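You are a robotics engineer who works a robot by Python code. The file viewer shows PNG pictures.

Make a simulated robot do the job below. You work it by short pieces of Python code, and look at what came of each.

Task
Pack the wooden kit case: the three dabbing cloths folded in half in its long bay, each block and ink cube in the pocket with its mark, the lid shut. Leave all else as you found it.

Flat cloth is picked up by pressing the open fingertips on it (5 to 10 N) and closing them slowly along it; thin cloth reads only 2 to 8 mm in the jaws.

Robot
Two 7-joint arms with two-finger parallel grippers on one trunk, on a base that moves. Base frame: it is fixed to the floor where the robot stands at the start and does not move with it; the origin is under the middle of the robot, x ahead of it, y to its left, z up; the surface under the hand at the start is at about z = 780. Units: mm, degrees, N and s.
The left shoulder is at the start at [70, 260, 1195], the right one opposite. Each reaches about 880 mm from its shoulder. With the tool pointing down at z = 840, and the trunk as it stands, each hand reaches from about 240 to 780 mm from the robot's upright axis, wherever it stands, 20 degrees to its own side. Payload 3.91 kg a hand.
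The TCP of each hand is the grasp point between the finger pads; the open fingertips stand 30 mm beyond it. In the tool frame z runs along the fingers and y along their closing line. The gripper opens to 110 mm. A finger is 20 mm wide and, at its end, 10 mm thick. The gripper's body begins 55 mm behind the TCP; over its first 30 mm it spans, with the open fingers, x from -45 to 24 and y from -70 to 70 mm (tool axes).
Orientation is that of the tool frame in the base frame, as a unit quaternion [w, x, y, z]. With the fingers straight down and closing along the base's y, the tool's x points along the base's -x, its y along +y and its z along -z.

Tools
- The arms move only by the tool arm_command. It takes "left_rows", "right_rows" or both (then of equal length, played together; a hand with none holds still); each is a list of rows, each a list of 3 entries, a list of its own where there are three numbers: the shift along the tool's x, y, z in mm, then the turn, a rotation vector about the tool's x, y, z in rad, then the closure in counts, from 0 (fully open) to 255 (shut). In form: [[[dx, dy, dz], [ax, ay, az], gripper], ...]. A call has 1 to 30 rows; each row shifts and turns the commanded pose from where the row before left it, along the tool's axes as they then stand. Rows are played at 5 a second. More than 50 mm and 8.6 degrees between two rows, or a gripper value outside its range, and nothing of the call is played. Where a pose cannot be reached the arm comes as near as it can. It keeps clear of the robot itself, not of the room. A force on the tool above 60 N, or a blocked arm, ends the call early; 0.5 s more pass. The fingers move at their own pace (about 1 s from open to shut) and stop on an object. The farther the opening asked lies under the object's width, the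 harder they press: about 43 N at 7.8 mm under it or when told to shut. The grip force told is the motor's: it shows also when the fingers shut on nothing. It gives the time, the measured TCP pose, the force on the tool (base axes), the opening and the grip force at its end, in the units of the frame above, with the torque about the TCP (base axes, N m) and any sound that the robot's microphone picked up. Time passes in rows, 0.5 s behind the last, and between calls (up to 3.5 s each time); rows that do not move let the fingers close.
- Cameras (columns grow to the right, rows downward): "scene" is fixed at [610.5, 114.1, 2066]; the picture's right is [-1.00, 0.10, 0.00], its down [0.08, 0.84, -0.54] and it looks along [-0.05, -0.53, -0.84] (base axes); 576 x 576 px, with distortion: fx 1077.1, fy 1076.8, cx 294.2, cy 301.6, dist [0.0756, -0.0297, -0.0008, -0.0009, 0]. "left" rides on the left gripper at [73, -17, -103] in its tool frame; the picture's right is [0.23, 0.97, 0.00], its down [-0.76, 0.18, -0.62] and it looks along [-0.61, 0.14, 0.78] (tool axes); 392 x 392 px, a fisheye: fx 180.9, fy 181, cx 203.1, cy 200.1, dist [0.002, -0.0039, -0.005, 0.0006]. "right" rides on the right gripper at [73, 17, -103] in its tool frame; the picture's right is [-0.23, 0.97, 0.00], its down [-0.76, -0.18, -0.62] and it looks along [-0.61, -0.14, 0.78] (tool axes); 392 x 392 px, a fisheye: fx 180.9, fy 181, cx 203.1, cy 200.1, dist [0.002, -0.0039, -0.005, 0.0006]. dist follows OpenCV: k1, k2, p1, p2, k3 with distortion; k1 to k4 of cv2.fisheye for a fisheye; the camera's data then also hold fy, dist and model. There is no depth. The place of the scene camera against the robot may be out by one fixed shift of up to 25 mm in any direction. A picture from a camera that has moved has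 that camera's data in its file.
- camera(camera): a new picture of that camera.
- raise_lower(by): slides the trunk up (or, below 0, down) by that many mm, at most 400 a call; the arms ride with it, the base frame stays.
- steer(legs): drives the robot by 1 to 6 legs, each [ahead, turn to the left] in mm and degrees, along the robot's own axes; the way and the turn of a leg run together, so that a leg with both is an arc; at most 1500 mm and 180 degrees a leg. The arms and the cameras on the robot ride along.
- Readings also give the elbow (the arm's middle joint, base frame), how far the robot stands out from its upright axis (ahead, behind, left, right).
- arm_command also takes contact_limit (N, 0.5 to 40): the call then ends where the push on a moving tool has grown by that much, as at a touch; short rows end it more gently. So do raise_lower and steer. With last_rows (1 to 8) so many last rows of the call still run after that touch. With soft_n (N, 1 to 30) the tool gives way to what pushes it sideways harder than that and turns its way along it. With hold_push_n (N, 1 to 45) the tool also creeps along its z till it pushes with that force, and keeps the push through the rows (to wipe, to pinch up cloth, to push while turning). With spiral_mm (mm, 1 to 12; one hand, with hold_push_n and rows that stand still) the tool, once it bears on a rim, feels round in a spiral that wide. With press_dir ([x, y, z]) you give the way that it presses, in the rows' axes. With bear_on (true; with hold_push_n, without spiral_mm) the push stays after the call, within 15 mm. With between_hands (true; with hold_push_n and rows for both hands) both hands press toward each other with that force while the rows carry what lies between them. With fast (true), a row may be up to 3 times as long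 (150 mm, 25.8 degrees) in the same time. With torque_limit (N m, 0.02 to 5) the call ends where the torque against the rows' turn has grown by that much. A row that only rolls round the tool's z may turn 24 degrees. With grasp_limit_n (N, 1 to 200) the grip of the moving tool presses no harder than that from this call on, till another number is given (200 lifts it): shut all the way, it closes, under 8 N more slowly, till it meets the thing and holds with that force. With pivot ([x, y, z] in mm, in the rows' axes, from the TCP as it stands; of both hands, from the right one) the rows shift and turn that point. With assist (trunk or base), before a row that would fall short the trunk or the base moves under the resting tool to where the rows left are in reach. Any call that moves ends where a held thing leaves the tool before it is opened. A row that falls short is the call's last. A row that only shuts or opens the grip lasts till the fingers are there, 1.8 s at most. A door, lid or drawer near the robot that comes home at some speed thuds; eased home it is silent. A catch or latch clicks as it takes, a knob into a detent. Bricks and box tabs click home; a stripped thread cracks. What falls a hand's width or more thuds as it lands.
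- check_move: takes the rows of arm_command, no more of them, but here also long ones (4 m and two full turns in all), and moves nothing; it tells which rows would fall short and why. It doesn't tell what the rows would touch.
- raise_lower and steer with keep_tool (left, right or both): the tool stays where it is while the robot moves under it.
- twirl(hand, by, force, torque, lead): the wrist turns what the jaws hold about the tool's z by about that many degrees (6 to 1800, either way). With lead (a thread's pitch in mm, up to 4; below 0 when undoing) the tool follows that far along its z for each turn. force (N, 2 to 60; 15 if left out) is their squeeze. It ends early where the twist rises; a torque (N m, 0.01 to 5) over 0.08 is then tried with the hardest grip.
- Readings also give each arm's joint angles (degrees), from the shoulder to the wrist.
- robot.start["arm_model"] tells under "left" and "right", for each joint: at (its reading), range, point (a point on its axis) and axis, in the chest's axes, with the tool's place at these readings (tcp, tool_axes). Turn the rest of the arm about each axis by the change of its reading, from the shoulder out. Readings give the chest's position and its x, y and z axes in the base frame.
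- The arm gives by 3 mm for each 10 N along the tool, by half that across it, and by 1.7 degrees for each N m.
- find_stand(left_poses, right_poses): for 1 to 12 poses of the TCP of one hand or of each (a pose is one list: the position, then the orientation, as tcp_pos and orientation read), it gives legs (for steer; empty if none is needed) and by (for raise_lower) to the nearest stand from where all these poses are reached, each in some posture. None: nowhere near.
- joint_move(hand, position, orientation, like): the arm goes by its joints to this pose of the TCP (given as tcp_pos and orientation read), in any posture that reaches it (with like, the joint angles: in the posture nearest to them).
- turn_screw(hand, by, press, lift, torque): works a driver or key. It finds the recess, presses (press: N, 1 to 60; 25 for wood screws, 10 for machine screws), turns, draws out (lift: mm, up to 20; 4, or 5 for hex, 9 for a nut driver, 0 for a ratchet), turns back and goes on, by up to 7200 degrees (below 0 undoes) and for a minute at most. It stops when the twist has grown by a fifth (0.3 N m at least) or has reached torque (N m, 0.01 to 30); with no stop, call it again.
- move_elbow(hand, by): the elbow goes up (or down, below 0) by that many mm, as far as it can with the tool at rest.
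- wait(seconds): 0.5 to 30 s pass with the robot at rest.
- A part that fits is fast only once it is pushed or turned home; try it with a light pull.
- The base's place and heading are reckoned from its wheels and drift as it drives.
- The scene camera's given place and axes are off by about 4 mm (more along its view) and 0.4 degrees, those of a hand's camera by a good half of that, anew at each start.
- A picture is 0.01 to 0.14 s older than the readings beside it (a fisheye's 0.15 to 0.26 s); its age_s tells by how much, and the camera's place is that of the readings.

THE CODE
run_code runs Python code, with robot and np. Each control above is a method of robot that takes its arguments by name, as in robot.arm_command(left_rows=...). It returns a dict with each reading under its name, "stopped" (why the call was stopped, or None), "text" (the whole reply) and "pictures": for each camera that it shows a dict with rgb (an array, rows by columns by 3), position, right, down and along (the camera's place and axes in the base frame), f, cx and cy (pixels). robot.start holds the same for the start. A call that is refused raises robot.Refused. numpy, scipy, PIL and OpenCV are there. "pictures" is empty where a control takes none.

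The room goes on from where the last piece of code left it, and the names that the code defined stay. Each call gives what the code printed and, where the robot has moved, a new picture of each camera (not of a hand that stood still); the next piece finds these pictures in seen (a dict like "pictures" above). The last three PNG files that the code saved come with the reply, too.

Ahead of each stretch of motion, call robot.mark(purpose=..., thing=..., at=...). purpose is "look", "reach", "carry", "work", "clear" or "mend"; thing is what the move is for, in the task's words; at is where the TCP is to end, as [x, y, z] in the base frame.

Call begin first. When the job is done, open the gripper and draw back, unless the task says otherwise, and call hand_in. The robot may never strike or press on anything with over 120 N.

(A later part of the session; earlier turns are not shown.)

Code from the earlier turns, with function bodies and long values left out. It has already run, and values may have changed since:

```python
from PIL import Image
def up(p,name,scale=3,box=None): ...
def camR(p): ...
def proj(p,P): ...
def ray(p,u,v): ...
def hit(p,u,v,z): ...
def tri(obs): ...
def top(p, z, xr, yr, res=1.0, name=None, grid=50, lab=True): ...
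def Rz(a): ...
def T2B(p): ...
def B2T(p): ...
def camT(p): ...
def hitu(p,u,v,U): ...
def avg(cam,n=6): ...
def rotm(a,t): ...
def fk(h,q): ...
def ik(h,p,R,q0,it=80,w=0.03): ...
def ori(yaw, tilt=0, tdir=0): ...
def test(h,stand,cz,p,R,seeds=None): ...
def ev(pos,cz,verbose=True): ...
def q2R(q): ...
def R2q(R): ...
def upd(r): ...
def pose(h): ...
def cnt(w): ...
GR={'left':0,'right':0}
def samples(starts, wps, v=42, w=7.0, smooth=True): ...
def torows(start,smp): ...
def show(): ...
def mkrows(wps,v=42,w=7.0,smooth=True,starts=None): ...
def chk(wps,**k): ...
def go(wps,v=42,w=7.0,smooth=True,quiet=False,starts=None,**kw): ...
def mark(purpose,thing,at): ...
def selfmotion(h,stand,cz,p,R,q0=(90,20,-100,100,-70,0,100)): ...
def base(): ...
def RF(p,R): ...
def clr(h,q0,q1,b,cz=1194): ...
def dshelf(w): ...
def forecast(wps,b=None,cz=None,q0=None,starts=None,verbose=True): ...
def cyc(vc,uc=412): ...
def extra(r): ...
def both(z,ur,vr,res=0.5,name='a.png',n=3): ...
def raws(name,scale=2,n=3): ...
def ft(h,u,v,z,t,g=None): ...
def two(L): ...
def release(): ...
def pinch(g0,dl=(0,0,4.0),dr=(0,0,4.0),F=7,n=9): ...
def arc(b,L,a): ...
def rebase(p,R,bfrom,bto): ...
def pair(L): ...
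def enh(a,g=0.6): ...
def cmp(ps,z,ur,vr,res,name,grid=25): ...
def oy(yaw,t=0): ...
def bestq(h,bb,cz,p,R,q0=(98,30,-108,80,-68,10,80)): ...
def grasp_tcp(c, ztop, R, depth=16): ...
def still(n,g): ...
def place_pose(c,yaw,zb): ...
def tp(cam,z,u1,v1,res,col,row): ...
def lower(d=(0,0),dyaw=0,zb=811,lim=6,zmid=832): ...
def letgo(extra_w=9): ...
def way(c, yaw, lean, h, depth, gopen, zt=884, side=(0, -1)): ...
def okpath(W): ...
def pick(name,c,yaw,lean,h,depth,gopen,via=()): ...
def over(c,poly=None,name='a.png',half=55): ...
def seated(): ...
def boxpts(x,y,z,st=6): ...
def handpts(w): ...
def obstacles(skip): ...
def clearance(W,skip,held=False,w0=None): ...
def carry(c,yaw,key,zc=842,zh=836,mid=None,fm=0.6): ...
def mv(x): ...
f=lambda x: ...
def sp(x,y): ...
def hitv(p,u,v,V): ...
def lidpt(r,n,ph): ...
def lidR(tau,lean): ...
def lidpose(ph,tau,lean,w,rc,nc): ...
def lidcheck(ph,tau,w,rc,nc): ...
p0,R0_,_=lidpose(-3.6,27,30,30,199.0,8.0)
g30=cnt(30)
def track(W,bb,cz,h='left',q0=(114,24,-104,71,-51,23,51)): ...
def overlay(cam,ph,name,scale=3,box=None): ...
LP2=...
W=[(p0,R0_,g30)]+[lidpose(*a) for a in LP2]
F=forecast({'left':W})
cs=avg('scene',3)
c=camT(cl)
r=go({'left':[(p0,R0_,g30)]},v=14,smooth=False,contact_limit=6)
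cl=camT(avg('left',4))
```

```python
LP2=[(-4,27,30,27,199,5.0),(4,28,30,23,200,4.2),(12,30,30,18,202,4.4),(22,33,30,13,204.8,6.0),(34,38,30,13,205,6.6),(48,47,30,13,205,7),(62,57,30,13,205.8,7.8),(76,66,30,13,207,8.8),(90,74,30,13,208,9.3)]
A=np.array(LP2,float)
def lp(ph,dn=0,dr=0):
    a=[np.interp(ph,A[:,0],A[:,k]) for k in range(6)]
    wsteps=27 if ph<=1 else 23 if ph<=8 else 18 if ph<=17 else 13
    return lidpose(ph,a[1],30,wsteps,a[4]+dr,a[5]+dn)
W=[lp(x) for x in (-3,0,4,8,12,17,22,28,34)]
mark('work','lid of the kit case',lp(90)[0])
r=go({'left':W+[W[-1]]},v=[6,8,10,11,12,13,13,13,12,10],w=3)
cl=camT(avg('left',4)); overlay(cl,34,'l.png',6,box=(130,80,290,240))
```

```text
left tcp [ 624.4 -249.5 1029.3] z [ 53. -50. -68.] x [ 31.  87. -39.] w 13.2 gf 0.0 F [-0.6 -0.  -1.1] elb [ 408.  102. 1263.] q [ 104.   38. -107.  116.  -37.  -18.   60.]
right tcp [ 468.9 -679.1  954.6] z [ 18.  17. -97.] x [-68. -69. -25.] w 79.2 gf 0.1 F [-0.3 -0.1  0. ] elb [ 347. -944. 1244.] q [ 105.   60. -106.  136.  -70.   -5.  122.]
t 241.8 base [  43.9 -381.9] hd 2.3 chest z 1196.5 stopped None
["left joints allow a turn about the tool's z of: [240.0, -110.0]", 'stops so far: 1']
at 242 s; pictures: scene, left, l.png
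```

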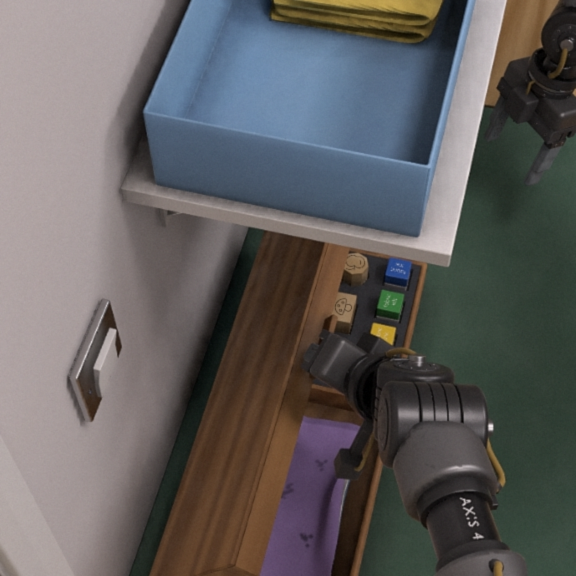

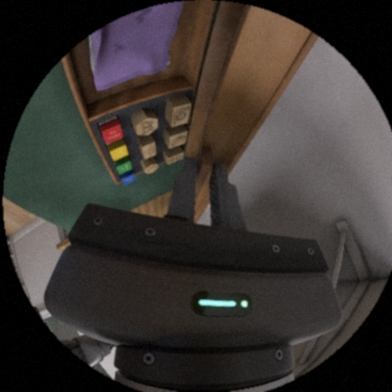

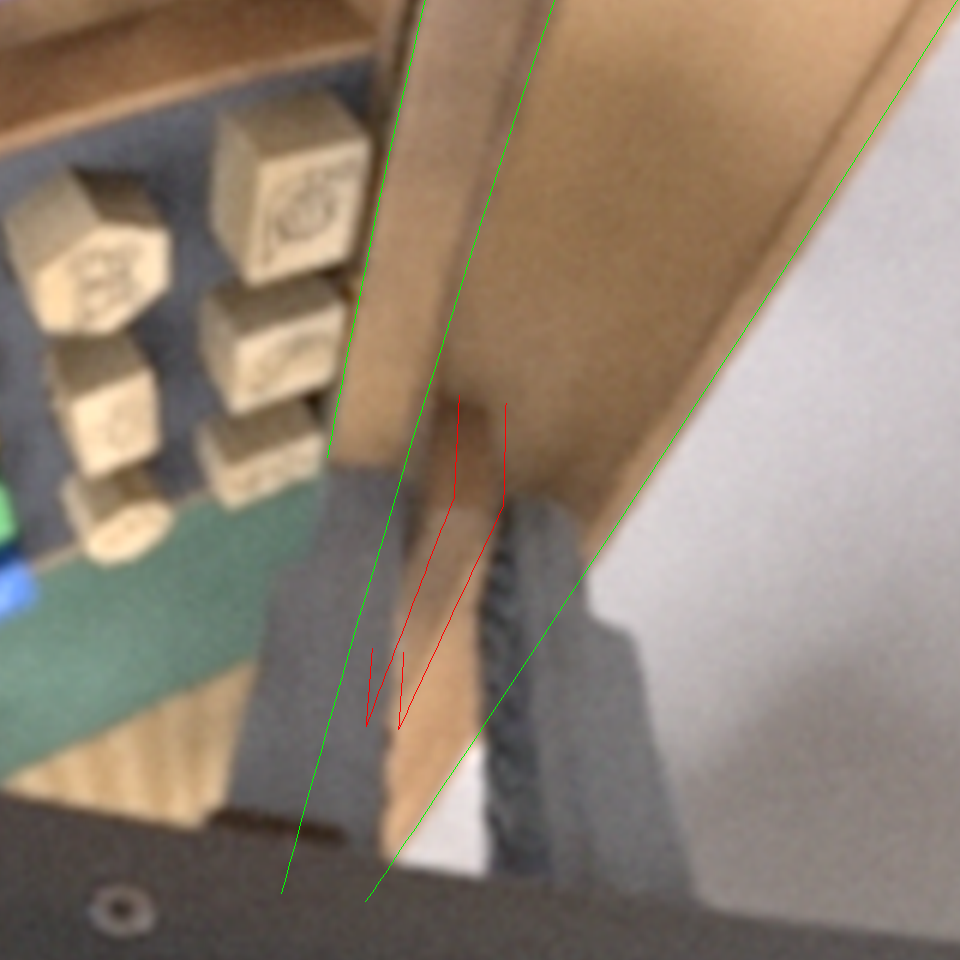

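```python
W=[lp(x) for x in (39,44,48,53,58,62,67,72,76,80,84)]
t=chk({'left':W+[lp(90)]}); print(t)
if 'every row' in t:
    r=go({'left':W+[W[-1]]},v=[10,12,12,11,10,10,10,10,10,9,7,7],w=3)
    cl=camT(avg('left',4)); overlay(cl,84,'l.png',6,box=(130,80,290,240))
```

```text
every row is in reach
left tcp [ 518.5 -250.   871.5] z [ 82. -49. -29.] x [ 47.  87. -16.] w 13.2 gf 1.2 F [-1.3 -0.5 -2.2] elb [293. 126. 975.] q [ 42.  44. -99. 125.  44. -39. -45.]
right tcp [ 468.8 -679.2  954.7] z [ 18.  17. -97.] x [-68. -69. -25.] w 79.2 gf 0.0 F [-0.1 -0.3 -0.2] elb [ 348. -944. 1244.] q [ 105.   60. -106.  136.  -70.   -5.  122.]
t 246.5 base [  43.9 -382. ] hd 2.3 chest z 1197.3 stopped None
["left joints allow a turn about the tool's z of: [130.0, -220.0]", 'stops so far: 1']
at 247 s; pictures: scene, left, l.png
```

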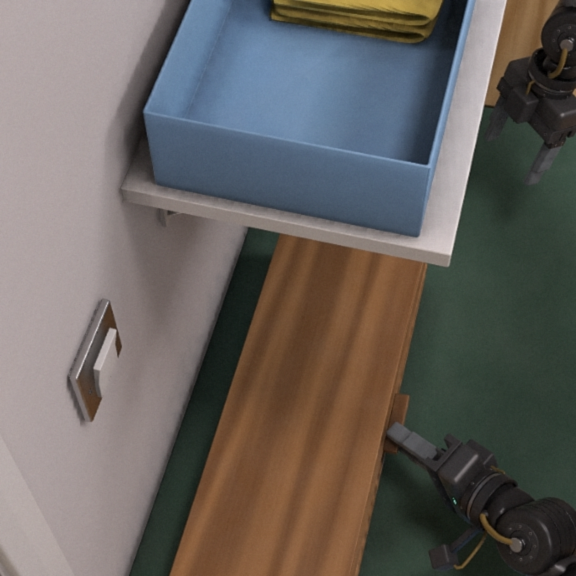

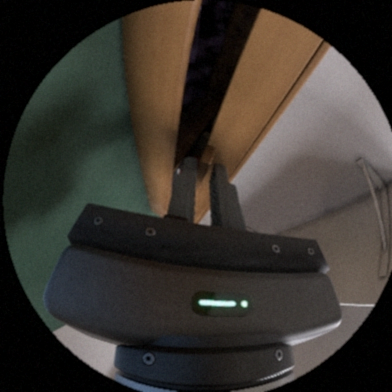

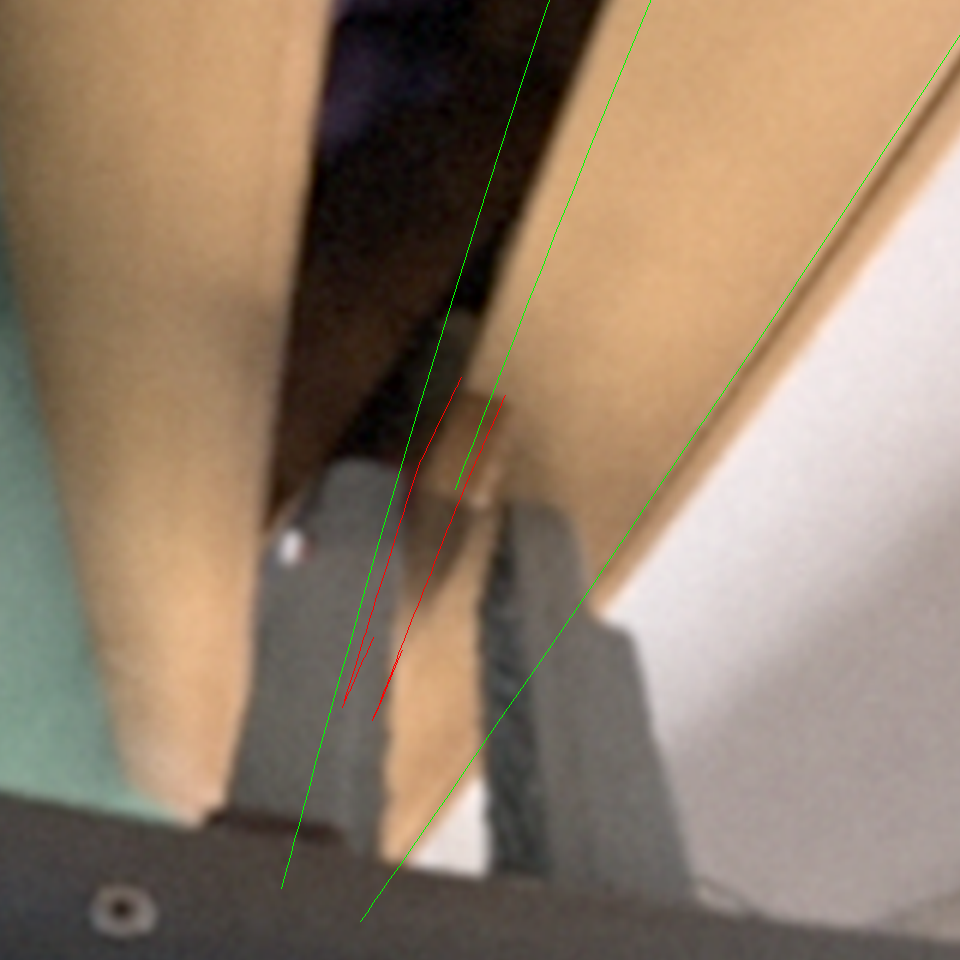

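```python
W=[lp(87,dn=-1),lp(90,dn=-2),lp(90,dn=-5.0)]
t=chk({'left':W}); print(t, W[-1][0])
if 'every row' in t:
    r=go({'left':W+[W[-1]]},v=[4.5,3.5,2,2],w=3,contact_limit=7)
    cl=camT(avg('left',4)); overlay(cl,90,'l.png',6,box=(130,80,290,240))
    Image.fromarray(enh(cl['rgb'],0.75)).resize((1176,1176),Image.LANCZOS).save('l2.png')
```

```text
every row is in reach [ 515.2 -249.7  843.8]
left tcp [ 515.5 -250.   843.6] z [ 83. -50. -24.] x [ 48.  86. -14.] w 13.2 gf 1.3 F [-0.6  0.6 -2.3] elb [279. 119. 957.] q [  38.   42. -100.  120.   47.  -31.  -48.]
right tcp [ 468.9 -679.   954.6] z [ 18.  17. -97.] x [-68. -69. -25.] w 79.2 gf 0.1 F [-0.2 -0.2 -0.3] elb [ 348. -944. 1244.] q [ 105.   60. -106.  136.  -70.   -5.  122.]
t 248.8 base [  43.9 -382. ] hd 2.3 chest z 1197.3 stopped None
["left joints allow a turn about the tool's z of: [120.0, -220.0]", 'stops so far: 1']
at 249 s; pictures: scene, left, l.png, l2.png
```

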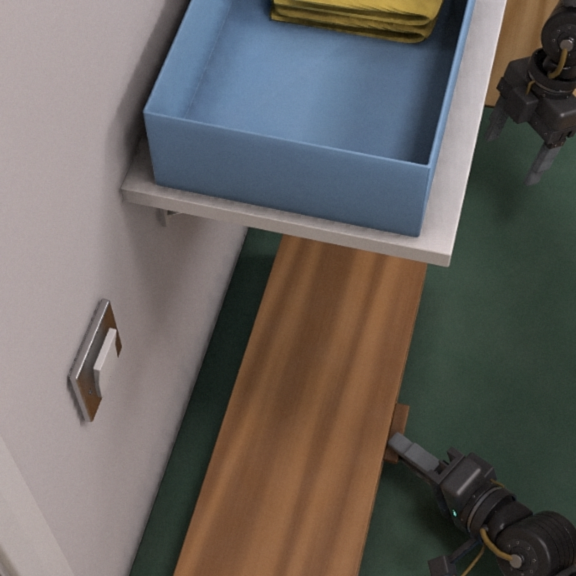

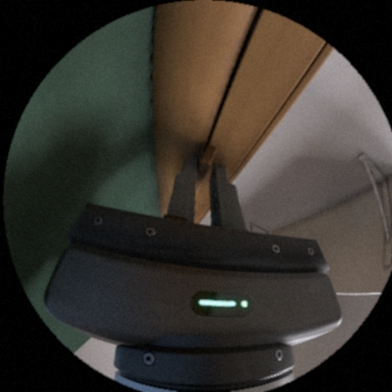

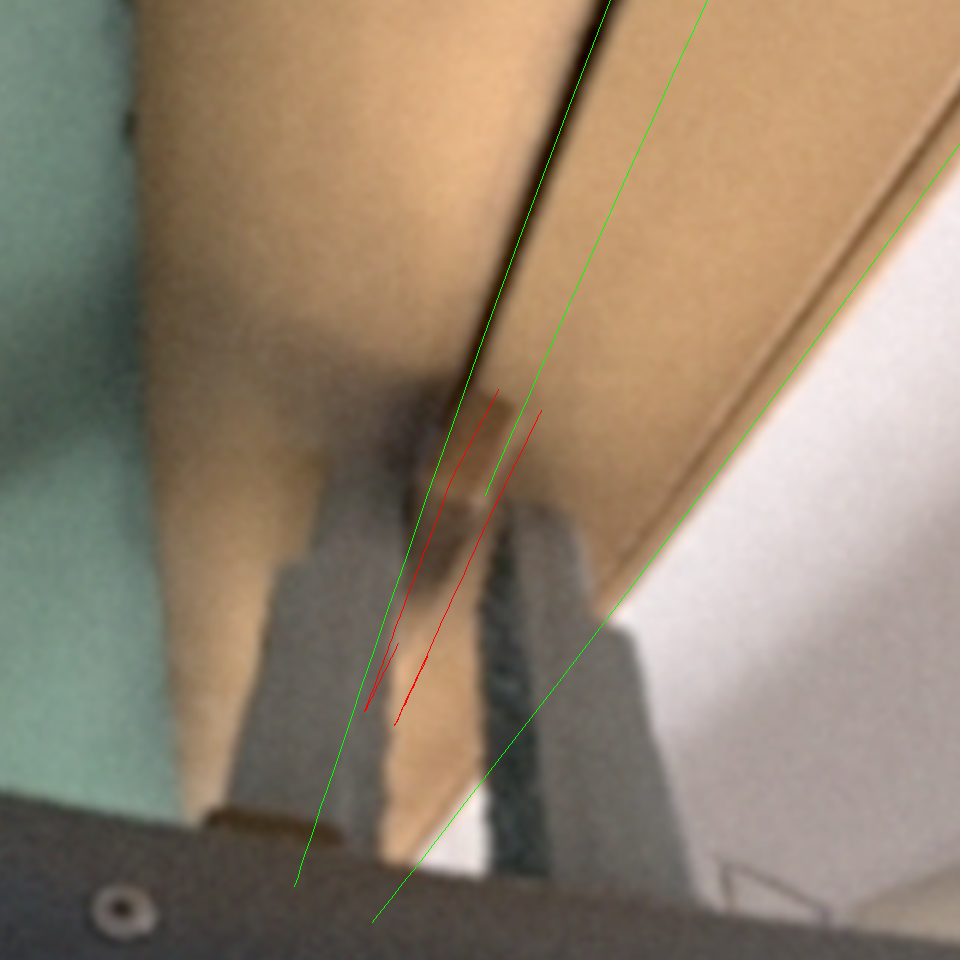

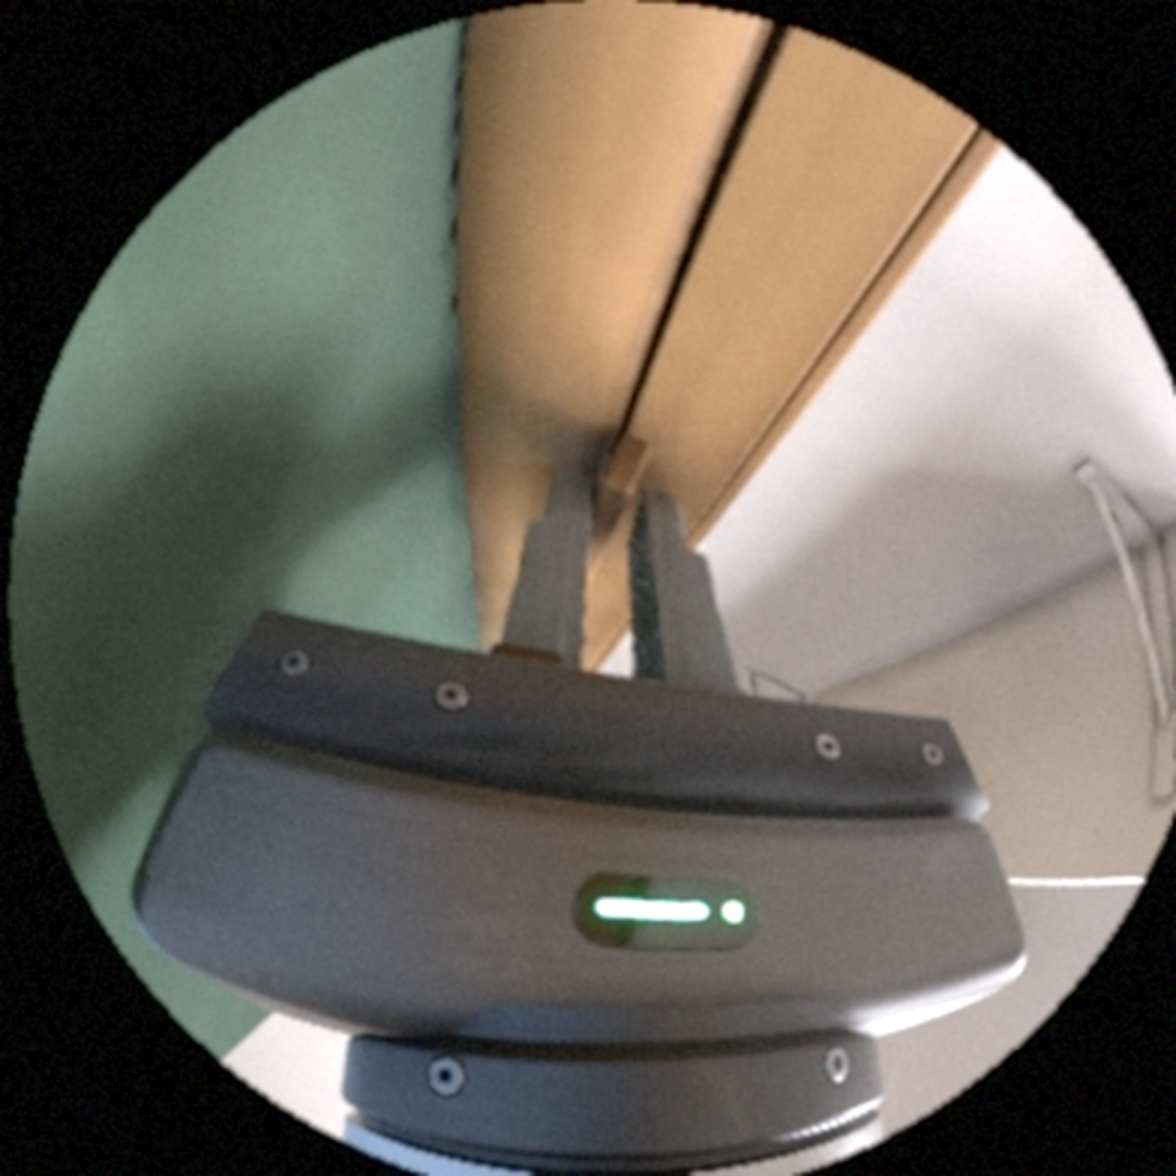

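```python
pe=lp(90,dn=-9.5)
mark('work','lid of the kit case',pe[0])
r=go({'left':[pe]},v=1.6,w=3,smooth=False,contact_limit=7)
cl=camT(avg('left',4)); overlay(cl,90,'l.png',6,box=(130,80,290,240))
Image.fromarray(enh(cl['rgb'],0.75)).resize((1176,1176),Image.LANCZOS).save('l2.png')
```

```text
left tcp [ 515.6 -249.4  840.4] z [ 83. -50. -23.] x [ 49.  86. -14.] w 13.2 gf 1.4 F [1.2 0.1 2.4] elb [278. 117. 955.] q [  37.   42. -100.  119.   48.  -29.  -48.]
right tcp [ 468.6 -679.3  954.6] z [ 18.  17. -97.] x [-69. -69. -25.] w 79.2 gf 0.1 F [-0.3 -0.1 -0.4] elb [ 348. -944. 1244.] q [ 105.   60. -106.  136.  -70.   -5.  122.]
t 249.9 base [  44. -382.] hd 2.3 chest z 1197.4 stopped None
["left joints allow a turn about the tool's z of: [120.0, -220.0]", 'stops so far: 1']
at 250 s; pictures: scene, left, l.png, l2.png
```

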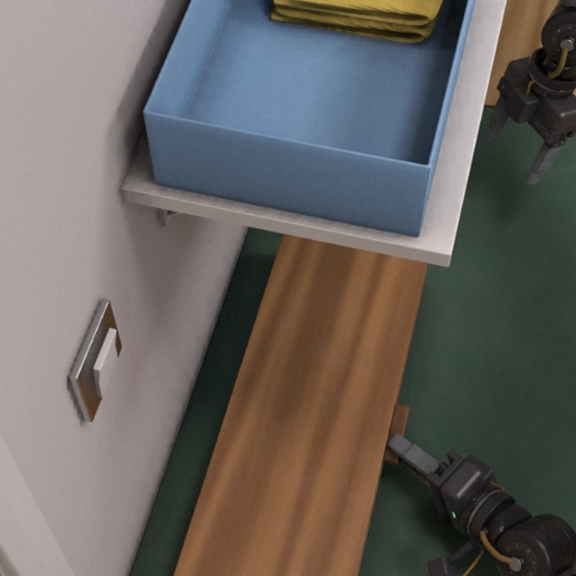

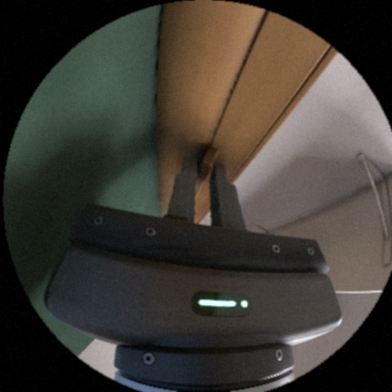

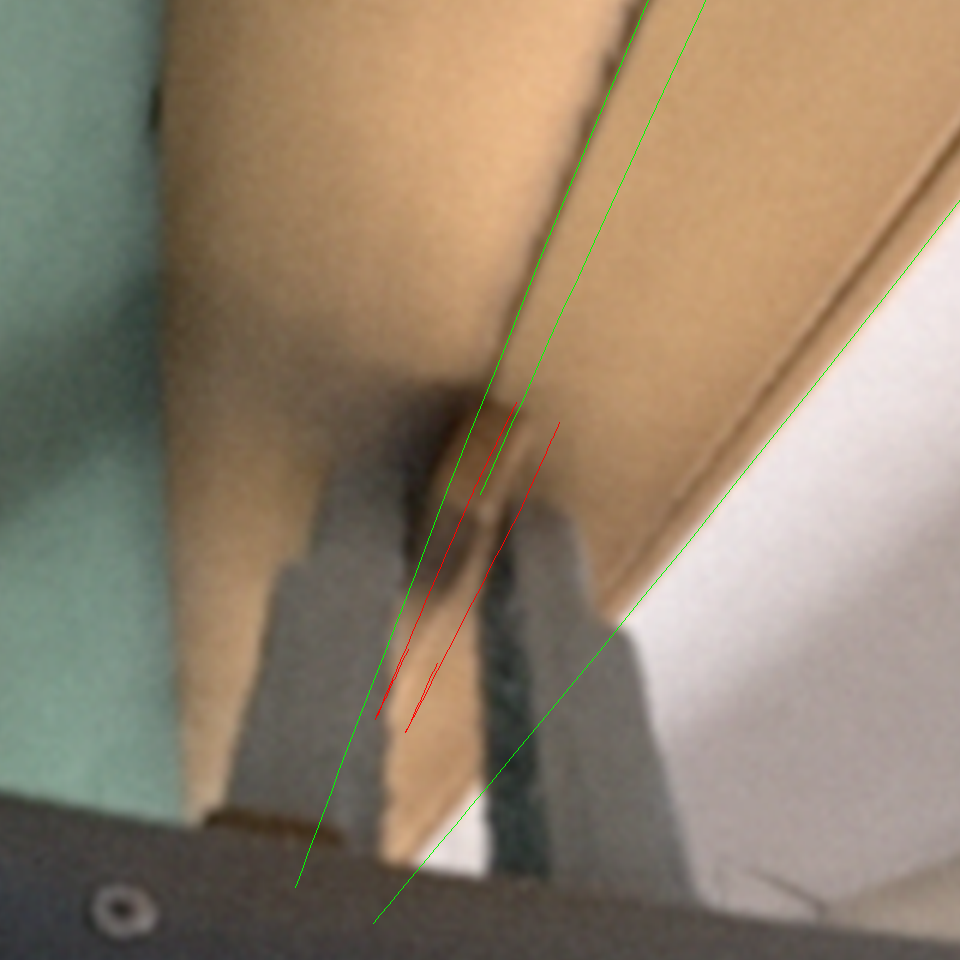

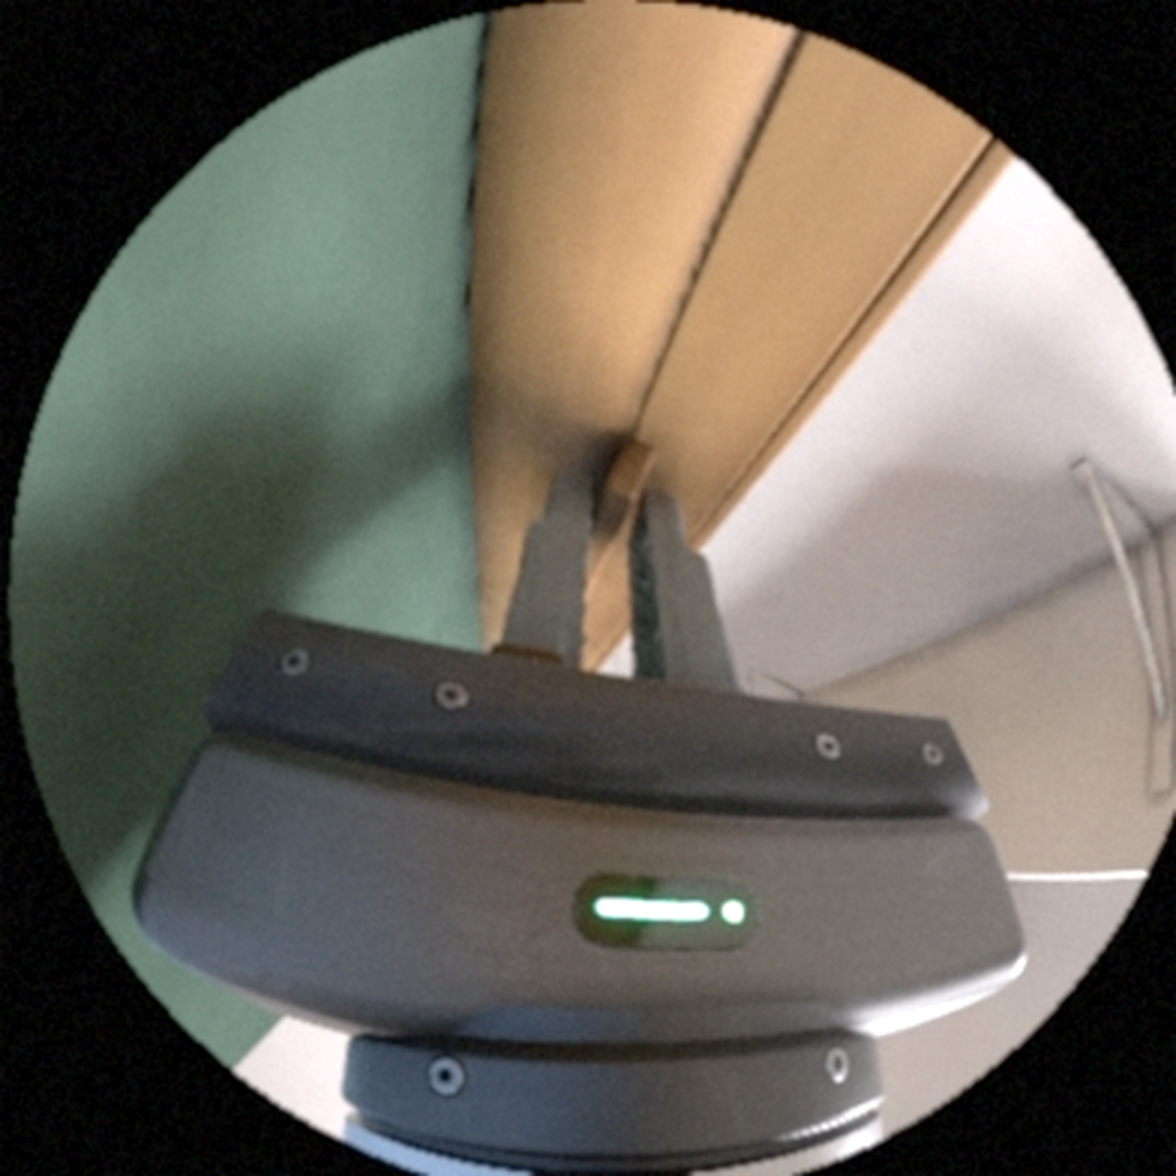

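```python
p,R=pose('left'); z=R[:,2]
W=[(p-14*z+np.array([0,0,0.3]),R,cnt(20)),(p-42*z+np.array([0,0,4]),R,cnt(20)),(p-62*z+np.array([0,0,40]),R,cnt(50)),(p-70*z+np.array([0,0,90]),R,0)]
t=chk({'left':W}); print(t); F=forecast({'left':W}); print([w_[0].round(0) for w_ in W])
if 'every row' in t and min(x[1] for x in F['left'])>4:
    mark('clear','lid of the kit case',W[-1][0])
    rows=mkrows({'left':W},v=[7,15,22,22],w=5)
    rows['left_rows']+=still(2,0); n=len(rows['left_rows'])
    rows['right_rows']=still(n,0)
    r=upd(robot.arm_command(**rows)); GR['left']=0; GR['right']=0; show(); print(extra(r))
    cl=camT(avg('left',4)); Image.fromarray(enh(cl['rgb'],0.75)).resize((1176,1176),Image.LANCZOS).save('l2.png')
    cs=avg('scene',3); Image.fromarray(enh(cs['rgb'],0.8)).resize((1152,1152),Image.LANCZOS).save('s.png')
```

```text
every row is in reach
left shelf 450 elbow [244. 163. 986.] tcp [ 457. -214.  946.] | margin 1 err 9 end q [ 37.  51. -98. 143.  53. -39. -63.] end elbow [244. 163. 986.]
[array([ 504., -242.,  844.]), array([ 481., -228.,  854.]), array([ 464., -218.,  894.]), array([ 457., -214.,  946.])]
at 250 s; pictures: scene
```

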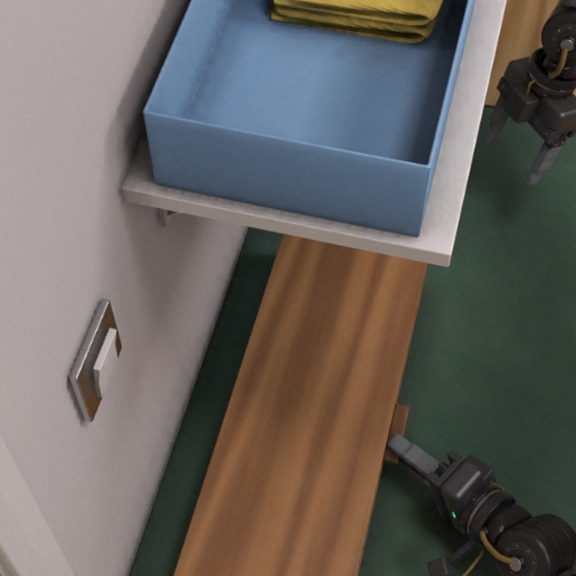

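```python
p,R=pose('left'); z=R[:,2]
W=[(p-14*z+np.array([0,0,0.3]),R,cnt(20)),(np.array([480,-235,853.]),R,cnt(20)),(np.array([462,-245,880.]),R,cnt(50)),(np.array([455,-262,915.]),R,0)]
t=chk({'left':W}); print(t); F=forecast({'left':W})
if 'every row' in t and min(x[1] for x in F['left'])>4:
    mark('clear','lid of the kit case',W[-1][0])
    rows=mkrows({'left':W},v=[7,15,20,20],w=5)
    rows['left_rows']+=still(2,0); n=len(rows['left_rows'])
    rows['right_rows']=still(n,0)
    r=upd(robot.arm_command(**rows)); GR['left']=0; GR['right']=0; show(); print(extra(r))
    cl=camT(avg('left',4)); Image.fromarray(enh(cl['rgb'],0.75)).resize((1176,1176),Image.LANCZOS).save('l2.png')
    cs=avg('scene',3); Image.fromarray(enh(cs['rgb'],0.8)).resize((1152,1152),Image.LANCZOS).save('s.png')
```

```text
every row is in reach
left shelf 462 elbow [251. 111. 933.] tcp [ 455. -262.  915.] | margin 5 err 0 end q [ 31.  41. -97. 139.  59. -39. -72.] end elbow [251. 111. 933.]
left tcp [ 454.9 -261.8  914.7] z [ 83. -50. -24.] x [ 48.  87. -14.] w 109.7 gf 0.0 F [ 0.   0.  -0.4] elb [253. 109. 931.] q [ 31.  41. -97. 140.  61. -40. -74.]
right tcp [ 468.9 -679.1  954.4] z [ 18.  17. -97.] x [-68. -69. -25.] w 109.9 gf 0.0 F [-0.1 -0.3 -0.2] elb [ 348. -944. 1244.] q [ 105.   60. -106.  136.  -70.   -5.  122.]
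t 252.4 base [  44. -382.] hd 2.3 chest z 1196.9 stopped None
['stops so far: 1']
None
at 252 s; pictures: scene, right, left, l2.png, s.png
```

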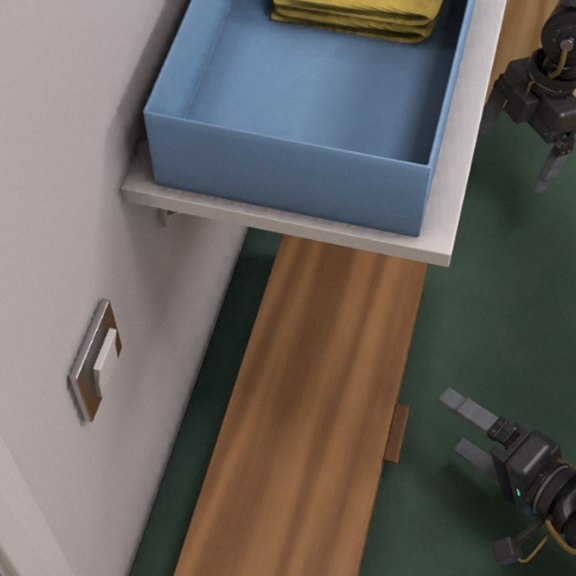

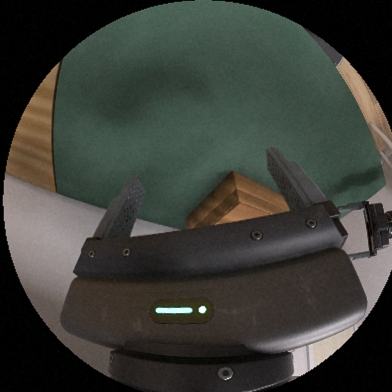

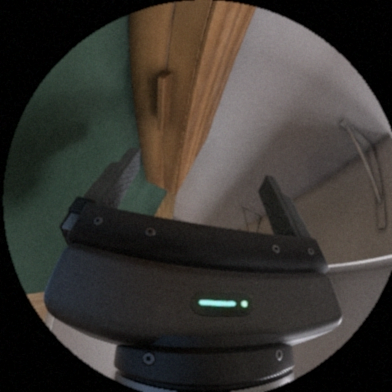

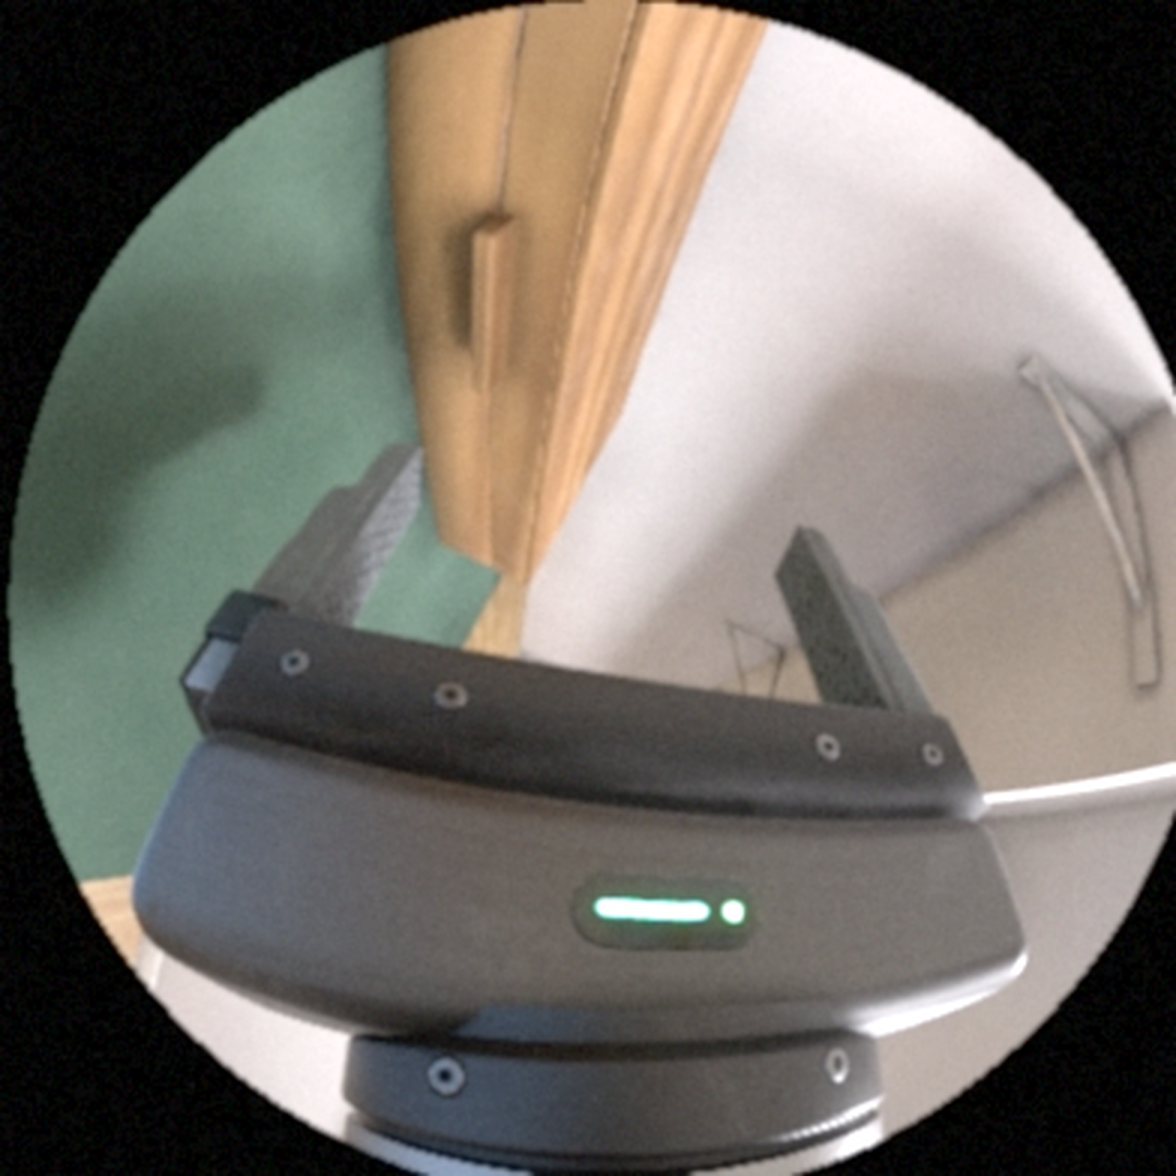

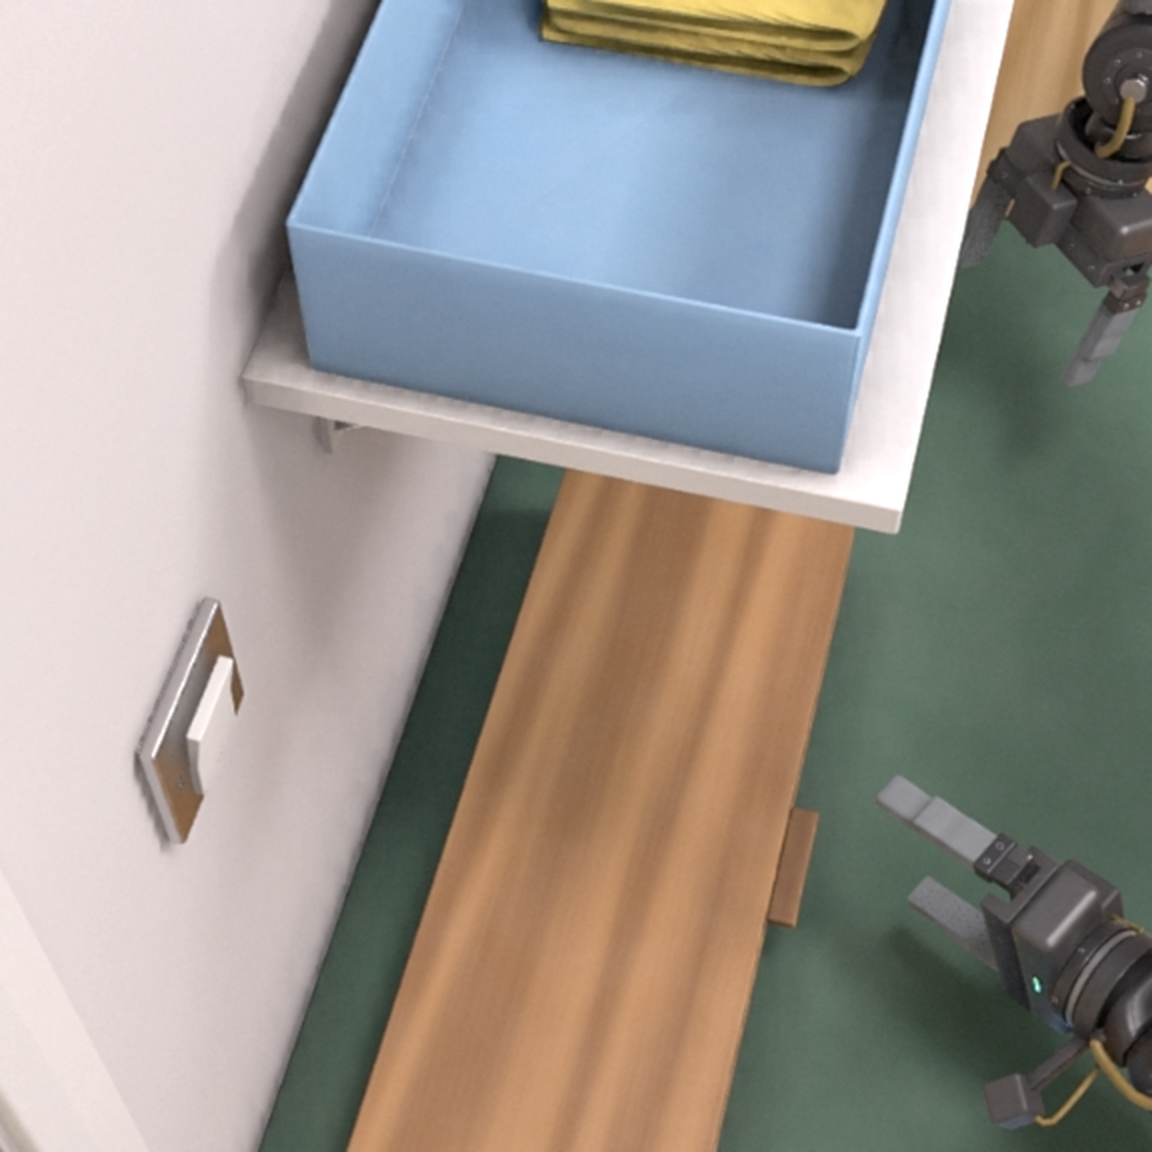

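Request:
hand_in()

```text
Handed in.
```

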